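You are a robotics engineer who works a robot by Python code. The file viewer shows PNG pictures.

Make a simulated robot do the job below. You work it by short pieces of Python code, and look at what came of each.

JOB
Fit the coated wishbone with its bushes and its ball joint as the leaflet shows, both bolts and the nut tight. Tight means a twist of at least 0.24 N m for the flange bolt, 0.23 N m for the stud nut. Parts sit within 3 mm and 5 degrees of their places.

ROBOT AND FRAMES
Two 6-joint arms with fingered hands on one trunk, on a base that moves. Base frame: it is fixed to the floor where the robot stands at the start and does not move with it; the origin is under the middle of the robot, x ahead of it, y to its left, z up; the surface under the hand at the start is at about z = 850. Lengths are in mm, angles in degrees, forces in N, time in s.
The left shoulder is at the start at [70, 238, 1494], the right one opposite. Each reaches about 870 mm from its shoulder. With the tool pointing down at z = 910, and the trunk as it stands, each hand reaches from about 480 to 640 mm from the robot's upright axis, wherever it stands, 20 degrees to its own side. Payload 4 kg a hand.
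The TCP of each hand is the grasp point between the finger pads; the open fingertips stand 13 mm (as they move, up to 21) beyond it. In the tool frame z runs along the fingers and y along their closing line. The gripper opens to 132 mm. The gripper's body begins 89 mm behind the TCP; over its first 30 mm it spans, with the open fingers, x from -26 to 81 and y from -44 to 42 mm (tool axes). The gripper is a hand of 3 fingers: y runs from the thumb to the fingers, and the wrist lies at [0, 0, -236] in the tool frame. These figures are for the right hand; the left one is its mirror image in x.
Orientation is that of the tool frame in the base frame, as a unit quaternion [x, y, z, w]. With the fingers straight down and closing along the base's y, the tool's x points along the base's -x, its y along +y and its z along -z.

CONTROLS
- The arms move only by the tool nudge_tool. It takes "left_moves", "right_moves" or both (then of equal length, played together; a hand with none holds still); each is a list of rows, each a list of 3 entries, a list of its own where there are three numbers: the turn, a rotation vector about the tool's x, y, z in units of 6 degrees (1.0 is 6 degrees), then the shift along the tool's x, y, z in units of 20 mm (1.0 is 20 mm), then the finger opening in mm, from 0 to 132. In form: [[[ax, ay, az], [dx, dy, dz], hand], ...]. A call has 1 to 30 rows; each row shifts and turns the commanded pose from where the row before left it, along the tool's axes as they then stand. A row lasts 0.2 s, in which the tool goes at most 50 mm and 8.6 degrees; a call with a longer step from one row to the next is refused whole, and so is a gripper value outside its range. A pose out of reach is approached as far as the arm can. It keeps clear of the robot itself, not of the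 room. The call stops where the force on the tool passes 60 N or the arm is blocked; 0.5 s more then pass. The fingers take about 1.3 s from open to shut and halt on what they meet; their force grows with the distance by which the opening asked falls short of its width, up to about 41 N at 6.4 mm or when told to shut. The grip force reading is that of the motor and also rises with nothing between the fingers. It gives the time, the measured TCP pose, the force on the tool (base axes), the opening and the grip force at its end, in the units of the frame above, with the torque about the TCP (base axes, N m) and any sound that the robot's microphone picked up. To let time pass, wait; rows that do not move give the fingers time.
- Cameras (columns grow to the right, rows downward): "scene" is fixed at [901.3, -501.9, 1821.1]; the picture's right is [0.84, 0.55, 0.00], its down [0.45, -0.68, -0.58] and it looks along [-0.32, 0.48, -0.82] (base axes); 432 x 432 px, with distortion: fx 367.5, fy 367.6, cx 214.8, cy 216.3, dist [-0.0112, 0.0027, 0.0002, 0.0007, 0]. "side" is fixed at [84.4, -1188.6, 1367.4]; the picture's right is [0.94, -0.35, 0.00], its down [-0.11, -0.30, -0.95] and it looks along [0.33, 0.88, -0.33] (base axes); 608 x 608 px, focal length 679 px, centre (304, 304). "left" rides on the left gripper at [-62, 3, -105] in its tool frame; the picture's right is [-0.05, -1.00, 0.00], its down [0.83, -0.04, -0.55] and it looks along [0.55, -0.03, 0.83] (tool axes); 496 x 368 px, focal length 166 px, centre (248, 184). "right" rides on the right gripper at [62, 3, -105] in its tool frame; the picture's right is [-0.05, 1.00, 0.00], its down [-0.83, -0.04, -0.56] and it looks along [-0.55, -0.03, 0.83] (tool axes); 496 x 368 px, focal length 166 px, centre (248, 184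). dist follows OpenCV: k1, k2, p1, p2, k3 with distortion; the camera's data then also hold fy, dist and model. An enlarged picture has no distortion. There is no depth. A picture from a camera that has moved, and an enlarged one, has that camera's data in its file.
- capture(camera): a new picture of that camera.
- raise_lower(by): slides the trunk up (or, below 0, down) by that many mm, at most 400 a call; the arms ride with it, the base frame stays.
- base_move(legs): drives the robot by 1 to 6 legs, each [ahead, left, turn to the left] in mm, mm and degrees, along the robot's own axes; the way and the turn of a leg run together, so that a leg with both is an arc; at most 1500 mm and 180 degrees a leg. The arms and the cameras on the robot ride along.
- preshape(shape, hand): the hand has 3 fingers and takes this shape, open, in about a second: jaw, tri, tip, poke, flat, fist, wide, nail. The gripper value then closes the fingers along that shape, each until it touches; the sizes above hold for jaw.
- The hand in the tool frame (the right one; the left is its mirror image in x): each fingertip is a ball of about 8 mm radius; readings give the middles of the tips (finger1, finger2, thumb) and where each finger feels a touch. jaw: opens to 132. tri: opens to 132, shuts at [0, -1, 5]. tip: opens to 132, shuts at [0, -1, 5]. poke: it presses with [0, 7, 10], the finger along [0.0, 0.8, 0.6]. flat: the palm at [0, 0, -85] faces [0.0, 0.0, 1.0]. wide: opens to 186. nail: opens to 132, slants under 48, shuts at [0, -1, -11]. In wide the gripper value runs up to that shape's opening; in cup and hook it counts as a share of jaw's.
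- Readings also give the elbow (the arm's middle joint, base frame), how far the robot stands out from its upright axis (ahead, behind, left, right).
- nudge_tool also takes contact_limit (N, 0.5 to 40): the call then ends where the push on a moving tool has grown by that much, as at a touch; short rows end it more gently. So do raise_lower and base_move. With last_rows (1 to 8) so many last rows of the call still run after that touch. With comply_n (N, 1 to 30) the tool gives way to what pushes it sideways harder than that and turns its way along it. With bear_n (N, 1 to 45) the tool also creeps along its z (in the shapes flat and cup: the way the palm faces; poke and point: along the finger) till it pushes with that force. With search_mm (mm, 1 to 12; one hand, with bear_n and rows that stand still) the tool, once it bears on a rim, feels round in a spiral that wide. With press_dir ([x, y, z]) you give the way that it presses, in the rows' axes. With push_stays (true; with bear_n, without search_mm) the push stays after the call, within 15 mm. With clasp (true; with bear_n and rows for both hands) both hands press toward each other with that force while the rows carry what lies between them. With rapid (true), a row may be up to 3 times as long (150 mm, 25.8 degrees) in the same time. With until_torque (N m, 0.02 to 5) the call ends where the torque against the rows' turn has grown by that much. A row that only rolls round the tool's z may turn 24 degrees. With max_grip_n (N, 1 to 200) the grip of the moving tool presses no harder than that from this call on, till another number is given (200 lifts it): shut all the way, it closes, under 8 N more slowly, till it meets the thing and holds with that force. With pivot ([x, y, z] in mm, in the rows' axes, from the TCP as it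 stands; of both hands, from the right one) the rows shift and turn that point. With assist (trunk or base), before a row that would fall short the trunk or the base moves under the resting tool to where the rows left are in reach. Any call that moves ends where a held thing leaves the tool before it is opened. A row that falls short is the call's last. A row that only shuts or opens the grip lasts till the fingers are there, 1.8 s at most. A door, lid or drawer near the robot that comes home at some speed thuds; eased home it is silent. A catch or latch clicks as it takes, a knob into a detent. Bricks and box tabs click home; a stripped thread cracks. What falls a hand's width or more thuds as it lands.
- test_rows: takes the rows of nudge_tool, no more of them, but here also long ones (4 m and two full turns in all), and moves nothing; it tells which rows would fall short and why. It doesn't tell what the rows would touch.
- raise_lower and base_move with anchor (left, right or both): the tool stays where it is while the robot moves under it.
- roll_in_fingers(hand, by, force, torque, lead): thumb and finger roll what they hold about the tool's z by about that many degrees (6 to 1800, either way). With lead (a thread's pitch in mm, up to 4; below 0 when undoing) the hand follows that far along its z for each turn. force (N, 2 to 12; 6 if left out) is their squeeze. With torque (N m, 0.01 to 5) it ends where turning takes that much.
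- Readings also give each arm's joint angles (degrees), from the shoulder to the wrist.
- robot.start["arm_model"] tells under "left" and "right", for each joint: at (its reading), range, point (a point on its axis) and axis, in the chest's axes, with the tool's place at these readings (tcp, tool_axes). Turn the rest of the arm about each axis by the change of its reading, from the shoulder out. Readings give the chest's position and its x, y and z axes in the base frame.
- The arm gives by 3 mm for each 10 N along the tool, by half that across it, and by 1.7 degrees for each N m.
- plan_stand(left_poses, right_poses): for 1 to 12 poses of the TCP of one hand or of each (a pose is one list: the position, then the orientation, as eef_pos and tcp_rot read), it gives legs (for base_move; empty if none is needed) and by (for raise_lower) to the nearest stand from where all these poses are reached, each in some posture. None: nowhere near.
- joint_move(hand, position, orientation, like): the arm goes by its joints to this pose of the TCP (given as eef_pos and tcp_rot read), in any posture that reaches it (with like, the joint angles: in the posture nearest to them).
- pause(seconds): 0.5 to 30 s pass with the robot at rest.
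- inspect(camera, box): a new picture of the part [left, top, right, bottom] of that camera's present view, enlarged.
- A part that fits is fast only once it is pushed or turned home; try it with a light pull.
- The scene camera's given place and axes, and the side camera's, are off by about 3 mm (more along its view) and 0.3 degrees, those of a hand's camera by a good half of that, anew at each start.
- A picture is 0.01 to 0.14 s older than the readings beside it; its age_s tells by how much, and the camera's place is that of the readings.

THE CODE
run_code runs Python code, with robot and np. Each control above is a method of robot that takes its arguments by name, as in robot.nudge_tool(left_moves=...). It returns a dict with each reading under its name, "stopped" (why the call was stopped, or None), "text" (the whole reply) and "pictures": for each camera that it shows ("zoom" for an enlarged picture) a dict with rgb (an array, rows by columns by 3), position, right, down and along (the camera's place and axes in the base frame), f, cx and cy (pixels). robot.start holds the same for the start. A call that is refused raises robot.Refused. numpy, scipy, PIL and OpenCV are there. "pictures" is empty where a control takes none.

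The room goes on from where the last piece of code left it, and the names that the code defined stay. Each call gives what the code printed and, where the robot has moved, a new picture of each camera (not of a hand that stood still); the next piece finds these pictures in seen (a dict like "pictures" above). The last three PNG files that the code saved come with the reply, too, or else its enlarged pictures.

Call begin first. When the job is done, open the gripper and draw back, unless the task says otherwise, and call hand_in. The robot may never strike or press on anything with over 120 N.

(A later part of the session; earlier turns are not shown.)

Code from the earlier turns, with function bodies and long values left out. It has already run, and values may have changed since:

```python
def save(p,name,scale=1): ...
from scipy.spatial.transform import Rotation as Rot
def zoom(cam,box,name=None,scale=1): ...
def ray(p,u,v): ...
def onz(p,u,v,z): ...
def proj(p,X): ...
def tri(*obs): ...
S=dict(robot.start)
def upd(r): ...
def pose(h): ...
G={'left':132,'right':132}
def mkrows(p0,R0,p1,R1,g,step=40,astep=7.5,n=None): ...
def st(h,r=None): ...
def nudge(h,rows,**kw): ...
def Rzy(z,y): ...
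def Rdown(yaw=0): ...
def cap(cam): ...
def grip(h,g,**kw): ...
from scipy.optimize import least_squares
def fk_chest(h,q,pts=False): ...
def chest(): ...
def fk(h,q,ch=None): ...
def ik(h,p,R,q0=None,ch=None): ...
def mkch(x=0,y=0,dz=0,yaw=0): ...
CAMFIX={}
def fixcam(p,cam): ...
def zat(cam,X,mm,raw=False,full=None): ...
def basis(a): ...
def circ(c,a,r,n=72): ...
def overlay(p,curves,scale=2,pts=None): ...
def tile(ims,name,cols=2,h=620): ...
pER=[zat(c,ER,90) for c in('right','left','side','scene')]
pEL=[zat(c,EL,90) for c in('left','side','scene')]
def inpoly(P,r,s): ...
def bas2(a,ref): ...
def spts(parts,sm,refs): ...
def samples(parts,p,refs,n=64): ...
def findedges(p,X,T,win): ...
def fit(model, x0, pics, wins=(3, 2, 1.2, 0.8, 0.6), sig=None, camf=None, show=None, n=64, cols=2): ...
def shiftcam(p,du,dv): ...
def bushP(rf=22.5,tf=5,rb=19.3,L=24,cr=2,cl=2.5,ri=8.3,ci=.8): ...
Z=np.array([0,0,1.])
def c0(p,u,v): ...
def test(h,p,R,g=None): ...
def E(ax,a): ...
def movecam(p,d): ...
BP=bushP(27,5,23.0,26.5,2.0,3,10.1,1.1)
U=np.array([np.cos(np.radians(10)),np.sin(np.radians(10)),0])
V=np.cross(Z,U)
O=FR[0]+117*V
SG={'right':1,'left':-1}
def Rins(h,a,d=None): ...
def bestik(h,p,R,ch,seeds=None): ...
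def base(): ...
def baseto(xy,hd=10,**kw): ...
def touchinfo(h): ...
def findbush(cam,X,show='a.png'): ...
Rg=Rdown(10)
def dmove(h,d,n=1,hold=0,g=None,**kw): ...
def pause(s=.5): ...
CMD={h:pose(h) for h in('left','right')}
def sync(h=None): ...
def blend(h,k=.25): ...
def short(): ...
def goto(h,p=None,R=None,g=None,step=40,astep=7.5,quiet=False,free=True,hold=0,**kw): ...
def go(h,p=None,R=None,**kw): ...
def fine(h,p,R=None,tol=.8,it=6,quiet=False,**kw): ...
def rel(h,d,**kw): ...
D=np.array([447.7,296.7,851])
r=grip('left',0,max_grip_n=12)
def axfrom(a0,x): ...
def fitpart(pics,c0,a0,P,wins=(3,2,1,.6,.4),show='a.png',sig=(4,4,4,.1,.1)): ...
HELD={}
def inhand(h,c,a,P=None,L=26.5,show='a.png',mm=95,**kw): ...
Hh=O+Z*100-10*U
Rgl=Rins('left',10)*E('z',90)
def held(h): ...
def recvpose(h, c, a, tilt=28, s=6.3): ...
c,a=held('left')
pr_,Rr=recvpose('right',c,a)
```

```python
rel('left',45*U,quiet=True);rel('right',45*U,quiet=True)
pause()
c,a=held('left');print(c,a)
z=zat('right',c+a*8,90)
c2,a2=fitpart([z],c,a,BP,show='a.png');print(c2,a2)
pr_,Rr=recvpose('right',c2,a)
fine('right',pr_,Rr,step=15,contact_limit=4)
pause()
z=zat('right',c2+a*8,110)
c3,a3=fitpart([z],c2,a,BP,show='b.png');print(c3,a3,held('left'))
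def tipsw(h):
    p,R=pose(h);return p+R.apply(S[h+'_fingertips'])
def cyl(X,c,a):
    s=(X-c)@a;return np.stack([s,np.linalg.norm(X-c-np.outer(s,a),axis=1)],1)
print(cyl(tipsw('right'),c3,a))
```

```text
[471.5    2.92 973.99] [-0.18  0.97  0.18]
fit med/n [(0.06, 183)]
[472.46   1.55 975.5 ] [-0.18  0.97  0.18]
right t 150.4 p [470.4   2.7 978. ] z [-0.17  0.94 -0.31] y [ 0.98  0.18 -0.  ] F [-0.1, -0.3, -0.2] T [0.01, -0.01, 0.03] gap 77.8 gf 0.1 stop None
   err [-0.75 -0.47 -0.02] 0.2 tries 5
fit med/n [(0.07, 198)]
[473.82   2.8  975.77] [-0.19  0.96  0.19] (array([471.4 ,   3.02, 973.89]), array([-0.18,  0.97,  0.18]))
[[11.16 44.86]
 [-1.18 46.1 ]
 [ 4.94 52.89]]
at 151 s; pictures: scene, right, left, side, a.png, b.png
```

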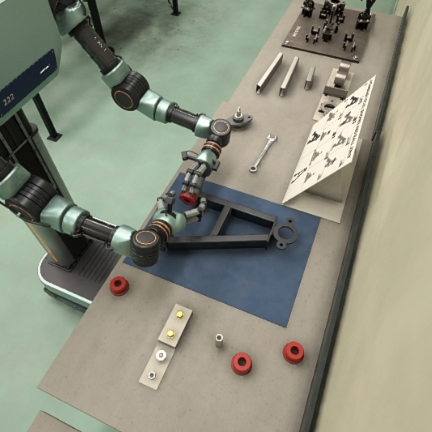

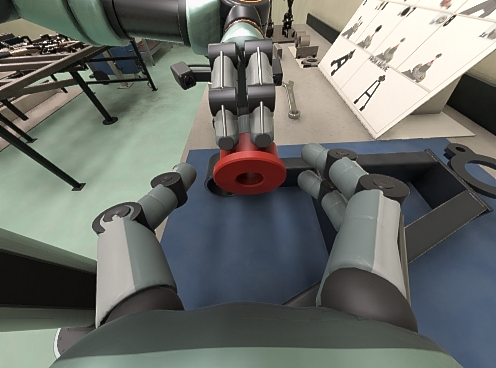

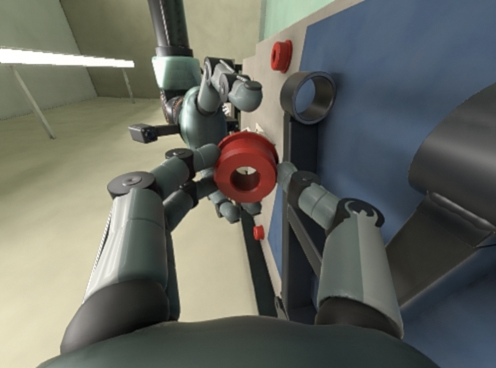

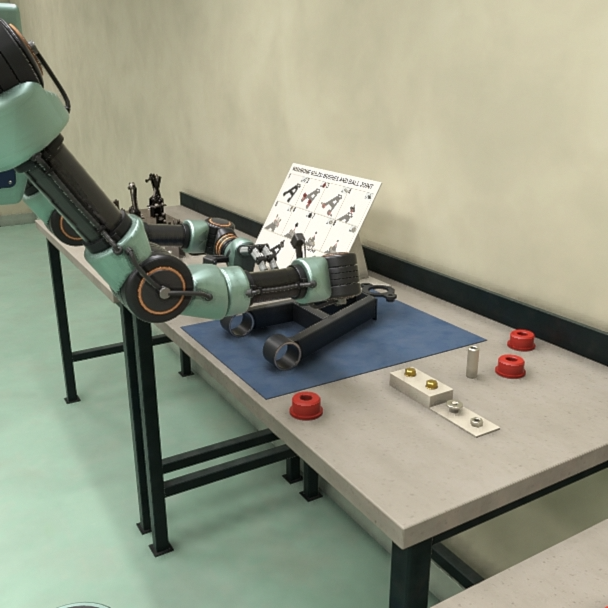

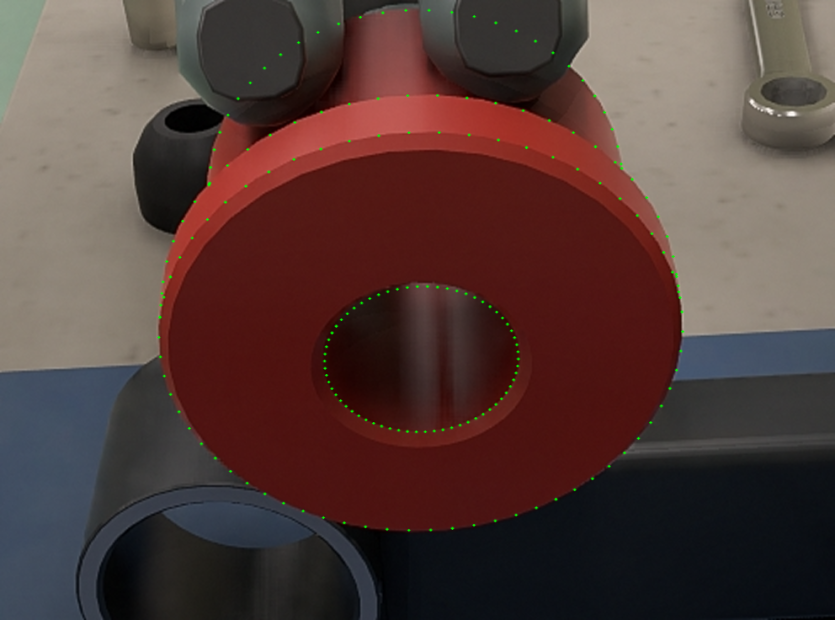

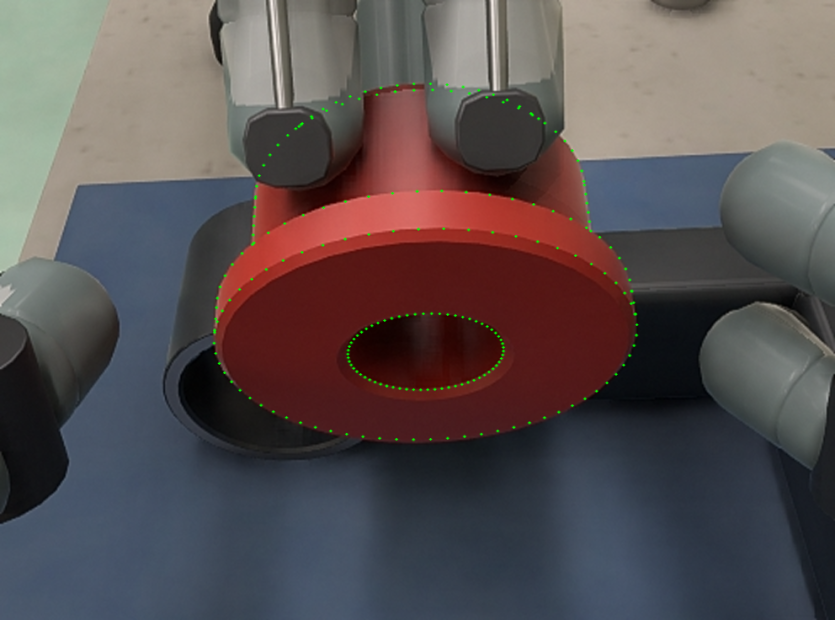

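```python
BP=[(11.2,0),(26,0),(27,1),(27,5),(23,5),(23,23.5),(21,26.5),(11.2,26.5),(10.1,25.4),(10.1,1.1)]
c3,a3=fitpart([z],c3-a,a,BP,show='b.png',wins=(1,.6,.4));print(c3,a3)
p,R=pose('right');print(R.inv().apply(c3+a*6-p),S['right_fingertips'])
grip('right',62);print(S['right_fingertips'])
pr_,Rr=recvpose('right',c3,a,s=6.8)
fine('right',pr_,Rr)
print(cyl(tipsw('right'),c3,a))
r=grip('right',0,max_grip_n=12);st('right');st('left');touchinfo('right')
print(cyl(tipsw('right'),c3,a))
z=zat('right',c3+a*8,110)
c4,a4=fitpart([z],c3,a,BP,show='a.png');print(c4,a4)
```

```text
fit med/n [(0.07, 255)]
[474.07   1.67 975.75] [-0.19  0.96  0.19]
[0.18 3.43 4.39] [[11.5, 47.2, 5.4], [-12.4, 48.2, 4.2], [0.1, -49.5, 4.6]]
[[11.8, 38.7, 4.5], [-11.9, 37.8, 4.6], [0.6, -40.0, 4.6]]
right t 154.5 p [473.    3.6 978.7] z [-0.17  0.94 -0.31] y [ 0.98  0.18 -0.  ] F [-1.1, -0.2, -0.8] T [0.02, 0.01, 0.01] gap 61.8 gf 0.1 stop None
   err [ 0.33 -0.17  0.34] 0.21 tries 4
[[12.22 39.47]
 [ 1.16 38.46]
 [ 6.78 40.73]]
right t 155.8 p [473.2   3.3 978.7] z [-0.18  0.94 -0.3 ] y [ 0.98  0.18 -0.  ] F [-0.8, 0.1, -0.5] T [-0.02, -0.02, 0.02] gap 46.6 gf 11.8 stop None
left t 155.8 p [465.6  23.  977.6] z [ 0.18 -0.97 -0.18] y [ 0.03 -0.17  0.98] F [-0.2, -0.2, -0.5] T [0.02, -0.01, -0.01] gap 38.5 gf 10.1 stop None
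['right_fingertips: [[11.2, 26.3, 5.6], [-11.9, 32.1, 4.6], [-0.4, -35.0, 4.1]]', 'right_touch: [[9.4, 21.4, 5.4], [-10.6, 25.3, 4.4], [-1.8, -27.3, 4.0]]'] []
[[12.55 27.52]
 [ 0.88 33.11]
 [ 5.54 35.58]]
fit med/n [(0.08, 260)]
[473.42   0.54 975.61] [-0.19  0.96  0.19]
at 156 s; pictures: scene, right, side, b.png, a.png
```

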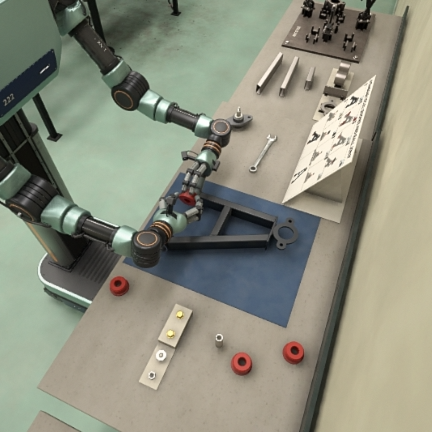

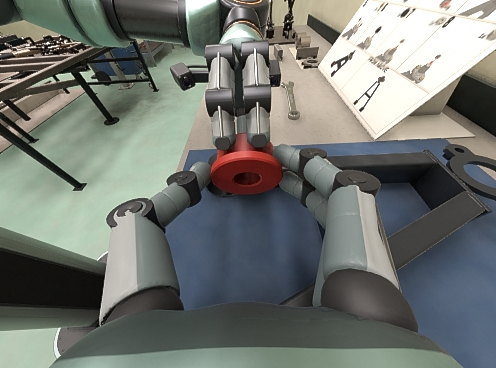

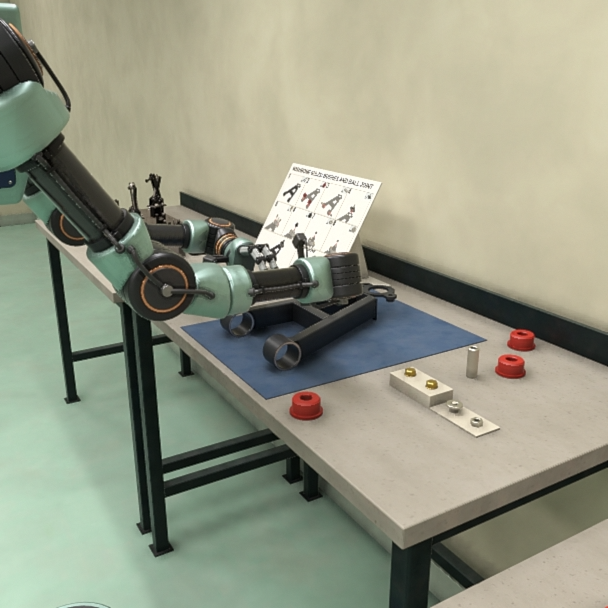

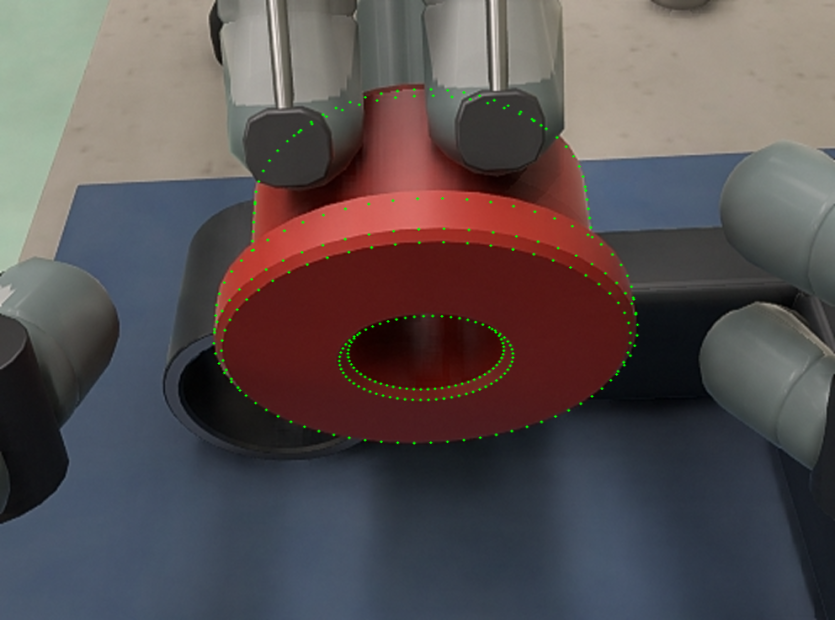

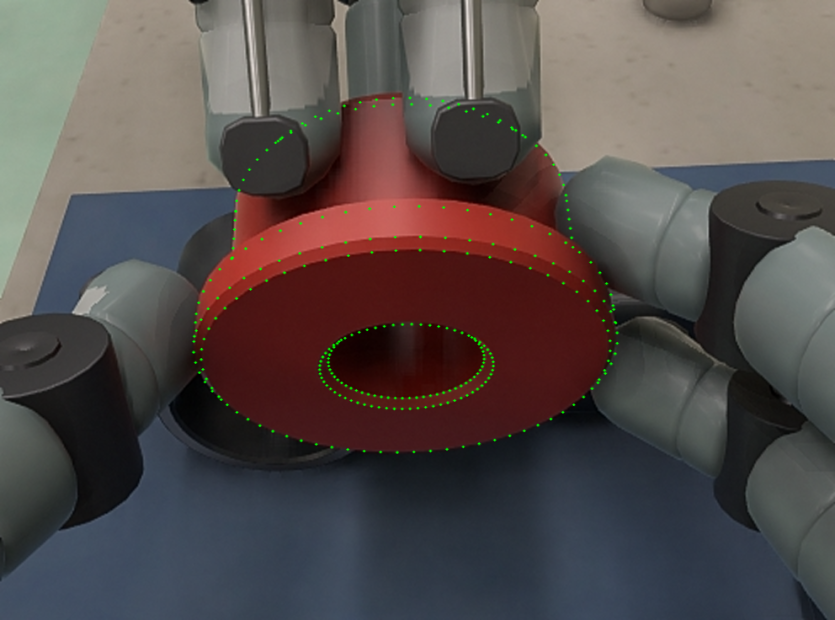

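```python
BP=[(11.2,0),(26,0),(27,1),(27,6),(23,6),(23,24.5),(21,27.5),(11.2,27.5),(10.1,26.4),(10.1,1.1)];BL=27.5
p,R=pose('right');HELD['right']=(R.inv().apply(c4-p),R.inv().apply(a));print(HELD['right'])
grip('left',62);st('right');touchinfo('right')
rel('left',a*60,step=15)
pause();inhand('right',*HELD['right'],mm=110);touchinfo('right')
go('left',O+Z*110+260*V+30*U,Rins('left',45)*E('z',45))
```

```text
(array([-3.79, -0.29, -1.67]), array([0.47, 0.  , 0.88]))
right t 157.0 p [473.    3.3 978.5] z [-0.17  0.94 -0.31] y [ 0.98  0.18 -0.  ] F [-0.1, 0.1, 0.7] T [0.03, -0.01, 0.03] gap 44.6 gf 12.2 stop None
['right_fingertips: [[11.7, 26.3, 4.9], [-11.9, 30.4, 4.8], [-0.6, -33.6, 3.4]]', 'right_touch: [[9.4, 20.7, 4.1], [-9.6, 25.5, 3.5], [-1.9, -26.2, 2.7]]'] []
left t 158.2 p [453.7  82.2 986.7] z [ 0.18 -0.97 -0.18] y [ 0.03 -0.17  0.98] F [-0.1, 0.7, 0.1] T [0.0, -0.01, 0.0] gap 61.2 gf 0.2 stop None
   err [-1.71  1.47 -2.22] 0.18
fit med/n [(0.06, 301)]
in hand [-4.57  0.37 -2.36] [ 0.47 -0.04  0.88] tilt 28.2
['right_fingertips: [[11.7, 26.3, 4.9], [-11.9, 30.4, 4.8], [-0.6, -33.6, 3.4]]', 'right_touch: [[10.8, 20.9, 4.3], [-10.0, 25.3, 3.8], [-2.3, -27.0, 2.1]]'] []
left t 161.4 p [420.5 252.7 986.9] z [ 0.13 -0.7  -0.71] y [ 0.78 -0.37  0.5 ] F [0.6, 0.9, -0.2] T [0.0, 0.02, 0.01] gap 61.2 gf 0.1 stop None
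   err [ 1.03 -1.03 -1.61] 0.19
at 161 s; pictures: scene, left, side, a.png
```

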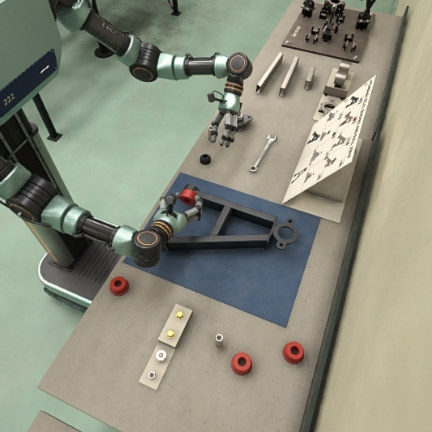

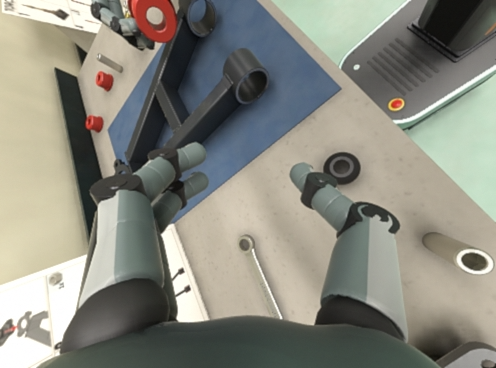

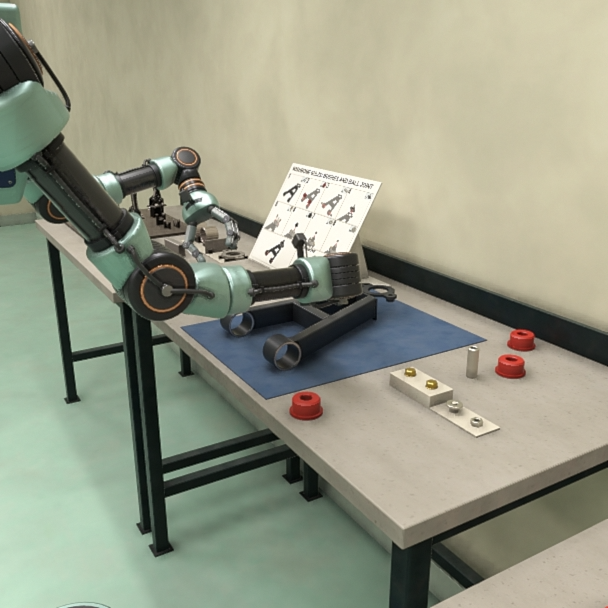

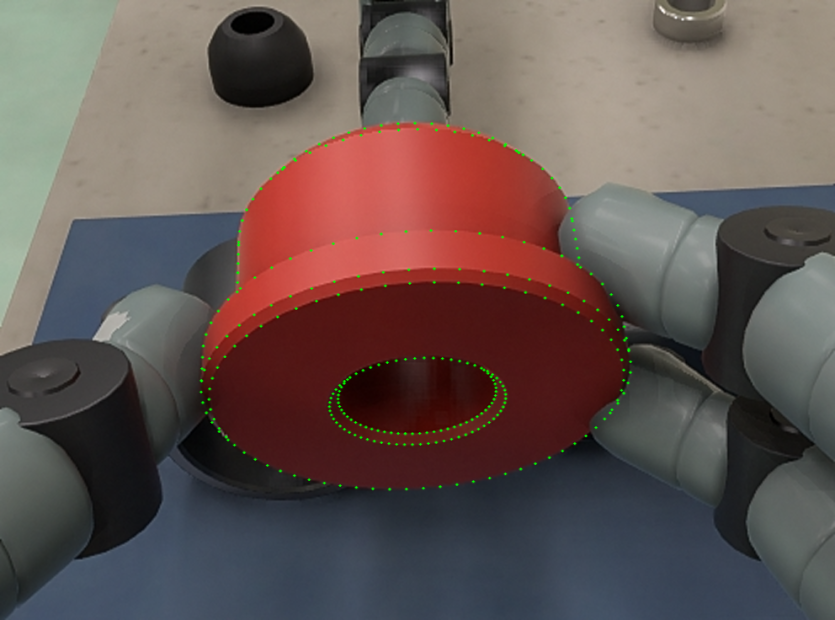

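```python
def eyeP(ro=27,ri=23.2,L=44,ci=.8,co=.4): return [(ri+ci,-L/2),(ro-co,-L/2),(ro,-L/2+co),(ro,L/2-co),(ro-co,L/2),(ri+ci,L/2),(ri,L/2-ci),(ri,-L/2+ci)]
def wb(x,P=None,sp=190):
    v=np.array([-np.sin(np.radians(x[3])),np.cos(np.radians(x[3])),0]);P=P or EP
    return [(x[:3]-v*sp/2,v,P,[0,1,4,5,6,7,2,3]),(x[:3]+v*sp/2,v,P,[0,1,4,5,6,7,2,3])]
go('left',O+Z*90+230*V+10*U,Rins('left',45))
pause()
pe=[zat('left',O+95*V,110),pER[0],pER[1],pEL[0]]
pe=[pe[0]]+[fixcam(p,p['cam']) for p in pe[1:]]
x=fit(lambda x,i:wb(np.r_[x[:3]+x[7+3*i:10+3*i],x[3]],eyeP(*x[4:7])),np.r_[O,10,27,23.2,44,np.zeros(12)],pe,wins=(3,2,1.5,1,.6,.4),sig=[3,3,3,1,1,1,3]+[.3]*12,show='a.png');print(x)
```

```text
left t 163.1 p [406.3 221.2 970.6] z [ 0.12 -0.7  -0.71] y [ 0.98  0.17 -0.01] F [-0.1, -0.2, 0.7] T [-0.01, 0.01, 0.02] gap 61.2 gf 0.1 stop None
   err [1.32 0.48 2.09] 0.43
fit med/n [(0.13, 130), (0.13, 98), (0.16, 150), (0.14, 64)]
[434.29  -9.95 879.65   9.98  27.1   24.49  43.14   0.45  -0.21   0.21  -0.36  -0.07  -0.04   0.37   0.12  -0.37  -0.46   0.13   0.22]
at 164 s; pictures: scene, left, side, a.png
```

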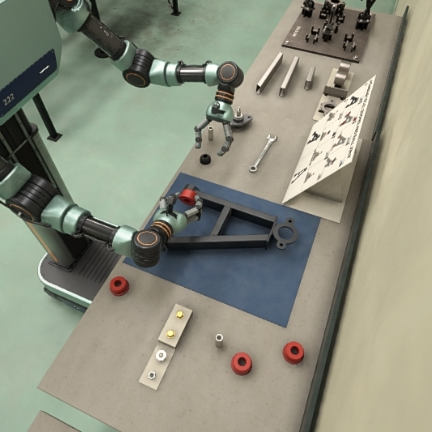

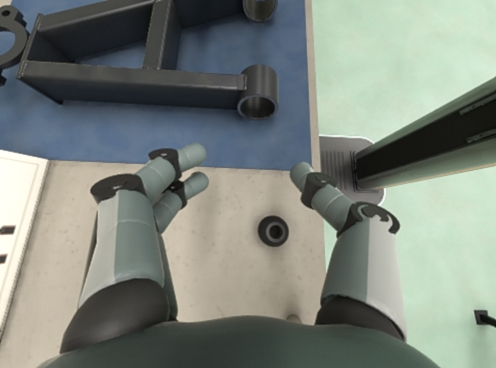

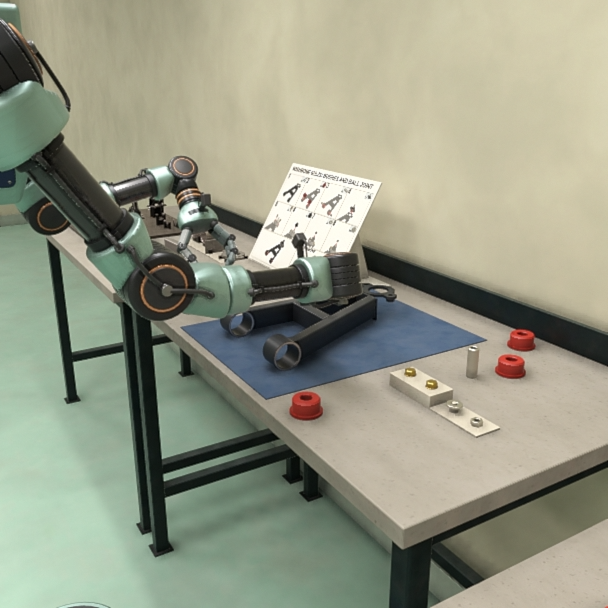

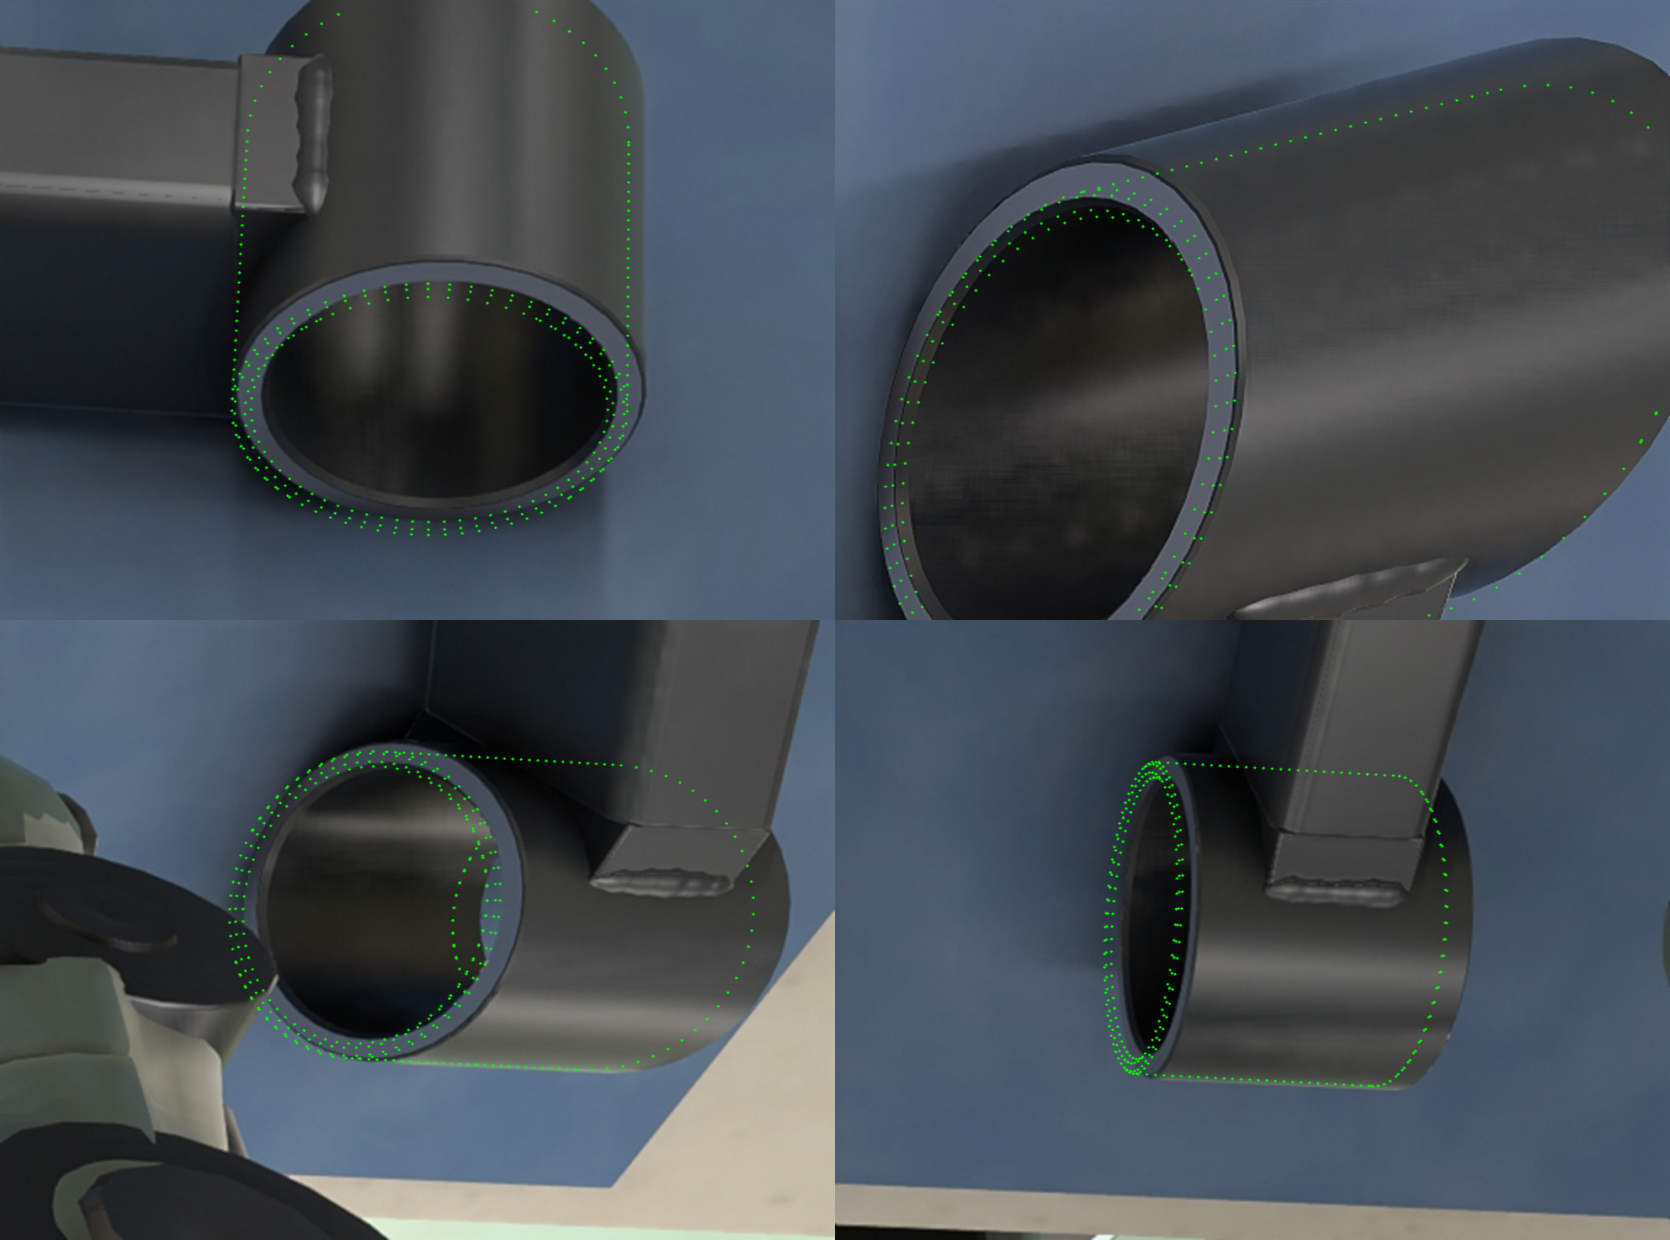

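```python
def pickfit(model,x0,picks,sig=None):
    # picks: (picture, part, vertex, u, v)
    x0=np.array(x0,float)
    def f(x):
        parts=model(x);o=[]
        for p,k,i,u,v in picks:
            c,a,P=parts[k][:3];a=np.array(a)/np.linalg.norm(a);C=circ(c+a*P[i][1],a,P[i][0],360);q=proj(p,C)
            d=q-[u,v];j=np.argmin((d**2).sum(1));t=q[(j+1)%360]-q[j-1];t/=np.linalg.norm(t)
            o.append((d[j,0]*t[1]-d[j,1]*t[0])*((c-p['position'])@p['along'])/p['f']/.3)
        return np.r_[o,(x-x0)/sig] if sig is not None else np.array(o)
    s=least_squares(f,x0);print('pick res',(s.fun[:len(picks)]*.3).round(1));return s.x
k=368/620
pk=[(pe[0],1,5,u*k,v*k) for u,v in[(262,395),(616,392),(440,281),(440,506)]]+[(pe[0],1,4,u*k,v*k) for u,v in[(238,395),(641,392),(440,262)]]
pk+=[(pe[1],0,0,(u-835)*k,v*k) for u,v in[(1090,197),(1209,370),(895,480)]]+[(pe[1],0,1,(u-835)*k,v*k) for u,v in[(1100,162),(1236,350)]]+[(pe[1],0,3,(1600-835)*k,42*k)]
pk+=[(pe[2],0,5,u*k,(v-620)*k) for u,v in[(385,762),(501,890),(365,1039),(258,905)]]+[(pe[2],0,2,790*k,285*k),(pe[3],1,2,638*k,290*k),(pe[3],1,3,363*k,280*k)]
x=pickfit(lambda x:wb(x[:4],eyeP(*x[4:7])),np.r_[O+Z*2,10,27.5,23.2,45],pk,sig=np.array([5,5,5,1,2,2,3]));print(x)
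def tubemask(uv,X): return np.ones(len(X),bool)
x=fit(lambda x,i:wb(np.r_[x[:3]+x[9+3*i:12+3*i],x[3]],eyeP(*x[4:9])),np.r_[x,.8,.5,np.zeros(12)],pe,wins=(1,.8,.6,.4,.3),sig=[3,3,3,.3,1,1,3,.3,.3]+[.3]*12,show='a.png');print(x)
```

```text
pick res [-0.8 -0.3  0.2 -1.1 -1.8 -1.4 -0.7 -1.8 -0.6  0.8 -0.3  0.5 -1.9  2.7  0.5 -3.2 -1.1  0.7  0.8 -0.5]
[433.79 -12.01 881.1    9.83  29.41  23.9   43.31]
fit med/n [(0.13, 232), (0.08, 164), (0.17, 138), (0.12, 213)]
[433.62 -12.23 881.42   9.54  28.18  24.17  44.2    0.7    0.15  -0.21  -0.08   0.04  -0.37   0.19   0.13   0.25  -0.05  -0.08   0.33  -0.07  -0.09]
at 164 s; pictures: a.png
```

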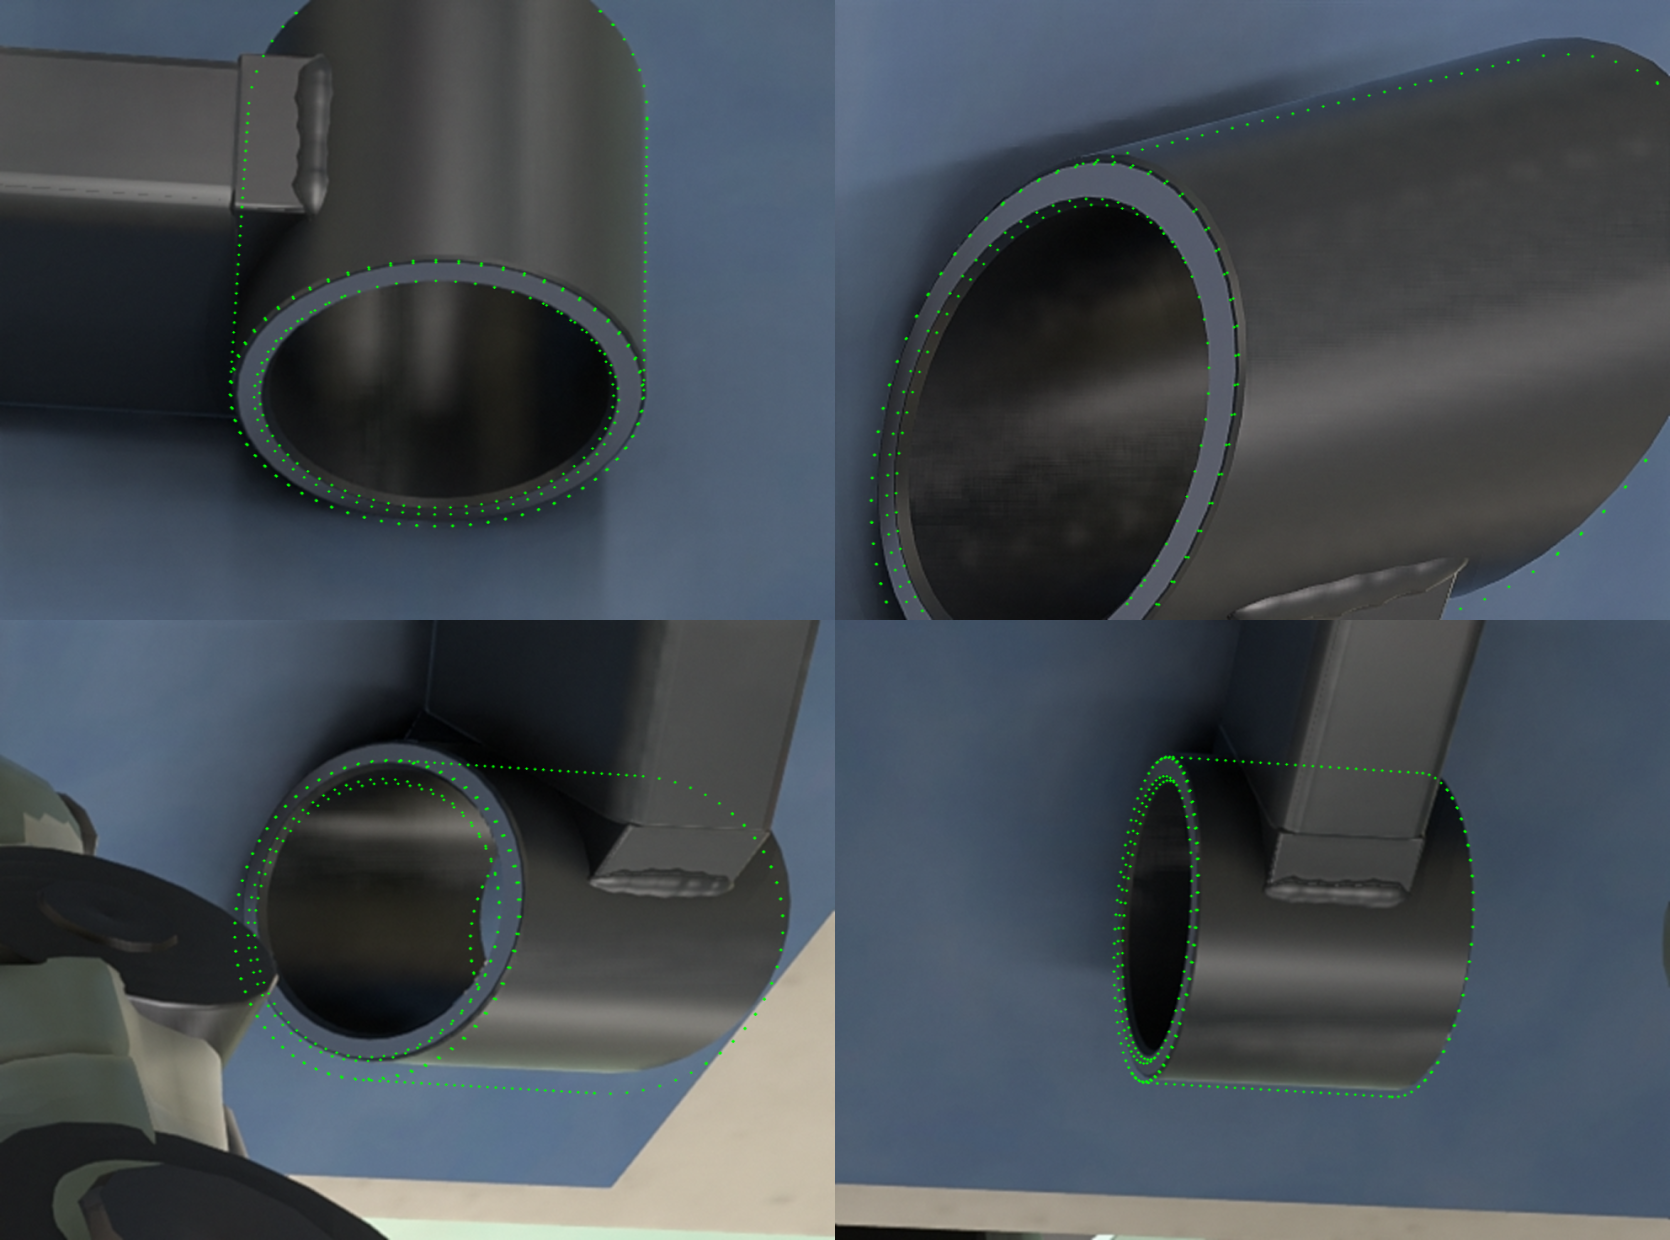

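```python
pe0=zat('left',O+95*V,110,raw=True)
peraw=[pe0,pER[0],pER[1],pEL[0]]
def rawof(p,q): return q
pk2=[(peraw[[id(q) for q in pe].index(id(p))],)+tuple(r) for p,*r in pk]
def cf(p,x):
    d=CAMFIX[p['cam']].copy();d[5]=x[0 if p['cam']=='left' else 1];return movecam(p,d)
def f(x):
    parts=wb(x[:4],eyeP(*x[4:7]),x[9]);o=[]
    for p,kk,i,u,v in pk2:
        p=cf(p,x[7:]);c,a,P=parts[kk][:3];C=circ(c+a*P[i][1],a,P[i][0],360);q=proj(p,C)
        d=q-[u,v];j=np.argmin((d**2).sum(1));t=q[(j+1)%360]-q[j-1];t/=np.linalg.norm(t)
        o.append((d[j,0]*t[1]-d[j,1]*t[0])*((c-p['position'])@p['along'])/p['f']/.3)
    return np.r_[o,x[7:9]/.3,(x[9]-190)/1]
s=least_squares(f,np.r_[434,-12,881,10,28,23.5,44,0,0,190]);print(s.x,s.fun*.3)
x=fit(lambda x,i:wb(np.r_[x[:3]+x[12+3*i:15+3*i],x[3]],eyeP(*x[4:7],*x[10:12]),x[9]),np.r_[s.x,.8,.5,np.zeros(12)],peraw,wins=(1,.8,.6,.4,.3),sig=[3,3,3,.3,1,1,3,.1,.1,.5,.1,.1]+[.2]*12,camf=lambda x,i,p:cf(p,x[7:]),show='a.png');print(x)
```

```text
[432.55 -12.14 883.71  10.11  27.79  23.27  44.67   0.57  -0.02 189.9 ] [-0.32 -0.04 -0.85  0.26 -0.38 -0.03 -0.96 -0.3  -0.28  0.32 -0.11 -0.17 -0.06  0.53  0.43 -0.15 -0.52  0.09  0.82  1.    0.57 -0.02 -0.03]
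fit med/n [(0.13, 254), (0.06, 211), (0.15, 297), (0.16, 120)]
[432.52 -11.98 883.52  10.19  27.89  23.17  44.16   0.55   0.02 190.18   0.96   0.55  -0.13   0.19  -0.17  -0.13   0.08   0.06   0.18  -0.12   0.09   0.09
  -0.16   0.02]
at 164 s; pictures: a.png
```

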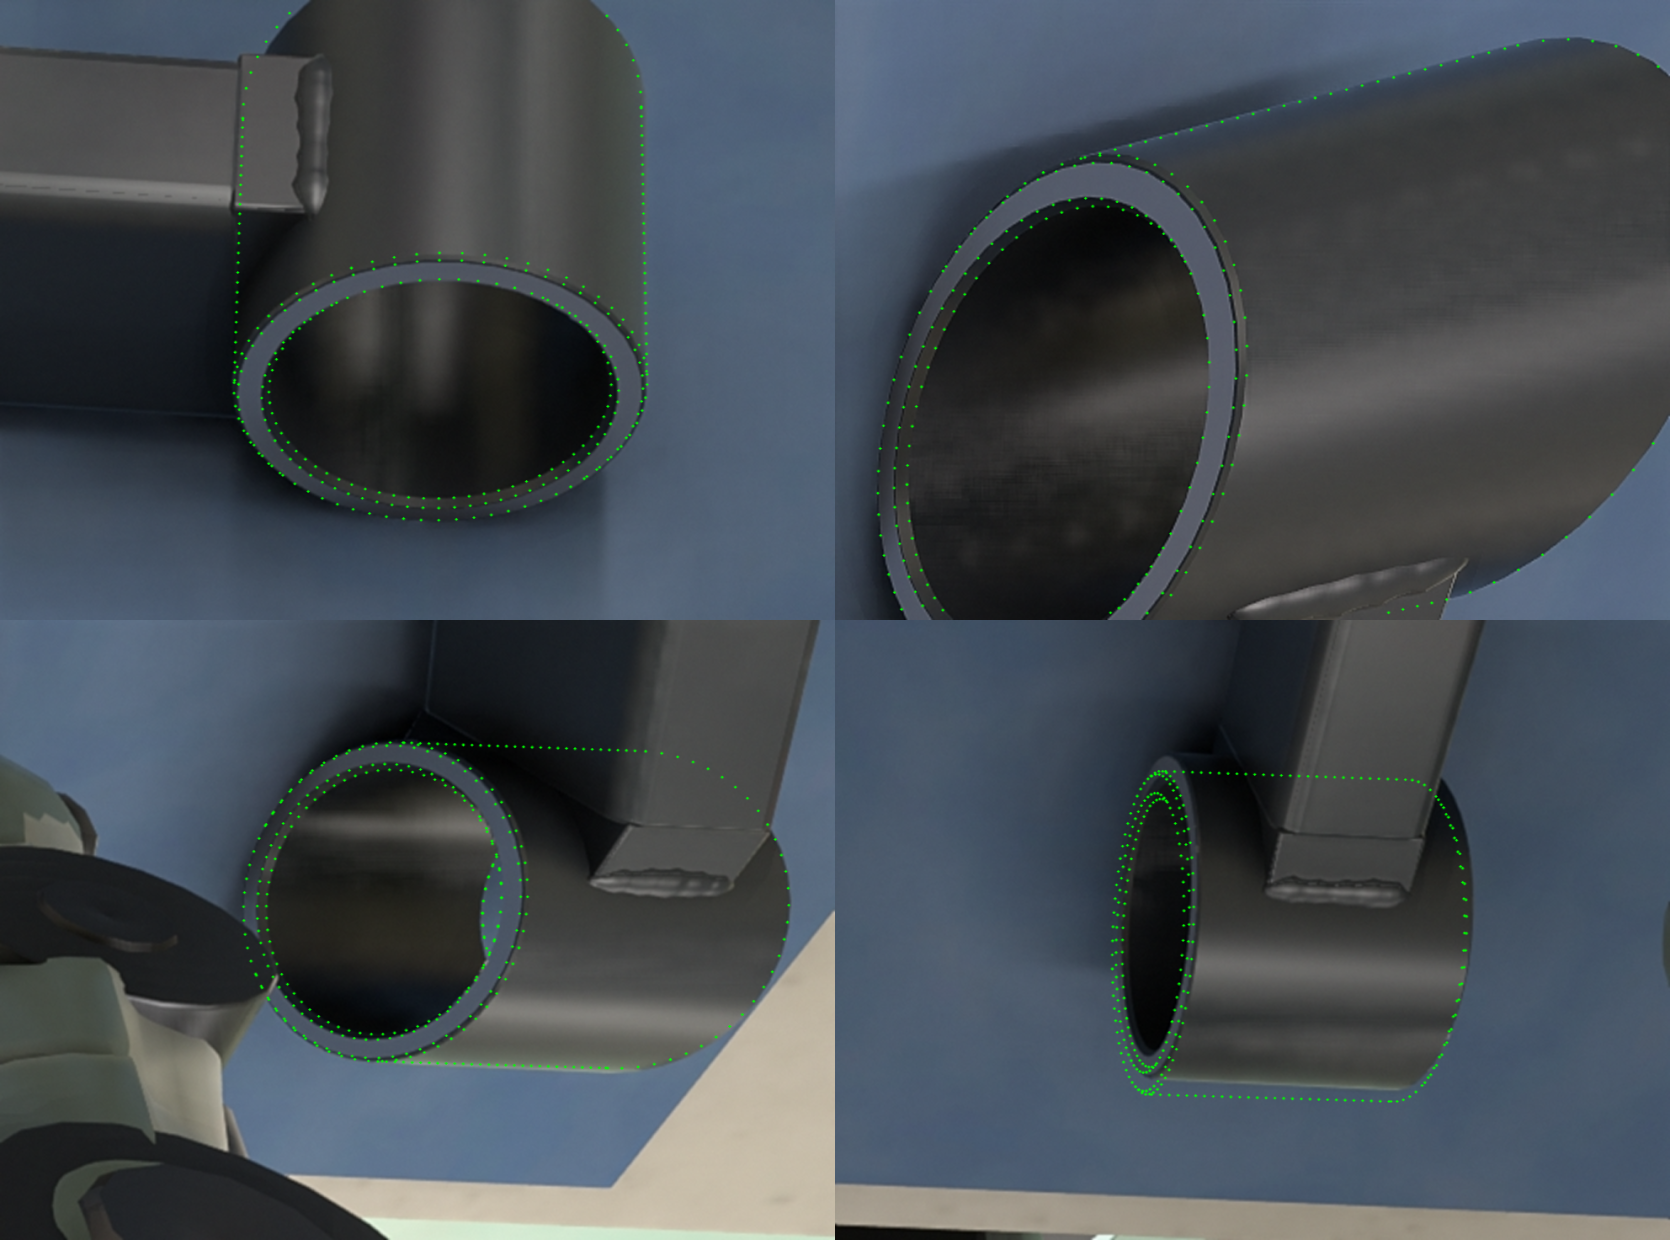

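```python
CAMFIX['right'][5]=-.1;CAMFIX['left'][5]=0
pe=[fixcam(p,p['cam']) for p in peraw]
x0=np.r_[433,-12,883,10.1,27.9,23.2,44,.9,.5,np.zeros(12)]
def f(x):
    o=[]
    for p,kk,i,u,v in pk2:
        j=[id(q) for q in peraw].index(id(p));parts=wb(np.r_[x0[:3]+x[3*j:3*j+3],10.1],eyeP(27.9,23.2,44,.9,.5));p=pe[j]
        c,a,P=parts[kk][:3];C=circ(c+a*P[i][1],a,P[i][0],360);q=proj(p,C)
        d=q-[u,v];j=np.argmin((d**2).sum(1));t=q[(j+1)%360]-q[j-1];t/=np.linalg.norm(t)
        o.append((d[j,0]*t[1]-d[j,1]*t[0])*((c-p['position'])@p['along'])/p['f']/.3)
    return np.r_[o,x/3]
x0[9:]=least_squares(f,np.zeros(12)).x;x0[18:]=[2,0,0]
x=fit(lambda x,i:wb(np.r_[x0[:3]+x[9+3*i:12+3*i],x[3]],eyeP(*x[4:9])),x0,pe,wins=(1.2,1,.8,.6,.4,.3),sig=[3,3,3,.3,1,.02,3,.3,.3]+[2]*12,show='a.png');print(x[3:9],x0[:3]+x[9:].reshape(4,3))
EP=eyeP(*x[4:9]);EL_=x[6]
O=np.array([434,-12,882.])
def alignR(h,a_t,a_w,Rnom):
    # turn Rnom least so that tool vector a_t points along a_w
    v=Rnom.apply(a_t);ax=np.cross(v,a_w);s=np.linalg.norm(ax)
    return Rot.from_rotvec(ax/max(s,1e-9)*np.arctan2(s,v@a_w))*Rnom
def partpose(h,cw,aw,Rnom):
    c,a=HELD[h];R=alignR(h,a,np.array(aw)/np.linalg.norm(aw),Rnom);return np.array(cw)-R.apply(c),R
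face=O+V*(95-22)
p,R=partpose('right',face-V*(BL+25)+Z*45,V,Rins('right',28))
go('right',p,R)
```

```text
fit med/n [(0.07, 266), (0.06, 209), (0.1, 295), (0.08, 272)]
[10.08 28.   23.2  44.2   1.08  0.57] [[433.21 -12.5  881.82]
 [432.42 -11.54 882.59]
 [434.97 -11.74 882.22]
 [435.28 -12.64 881.2 ]]
right t 164.6 p [428.9  13.3 929.1] z [-0.12  0.88 -0.47] y [0.99 0.13 0.  ] F [-0.4, -0.4, -0.4] T [0.04, 0.0, 0.0] gap 44.5 gf 12.3 stop None
   err [-0.62  0.96 -0.82] 0.11
at 165 s; pictures: scene, right, side, a.png
```

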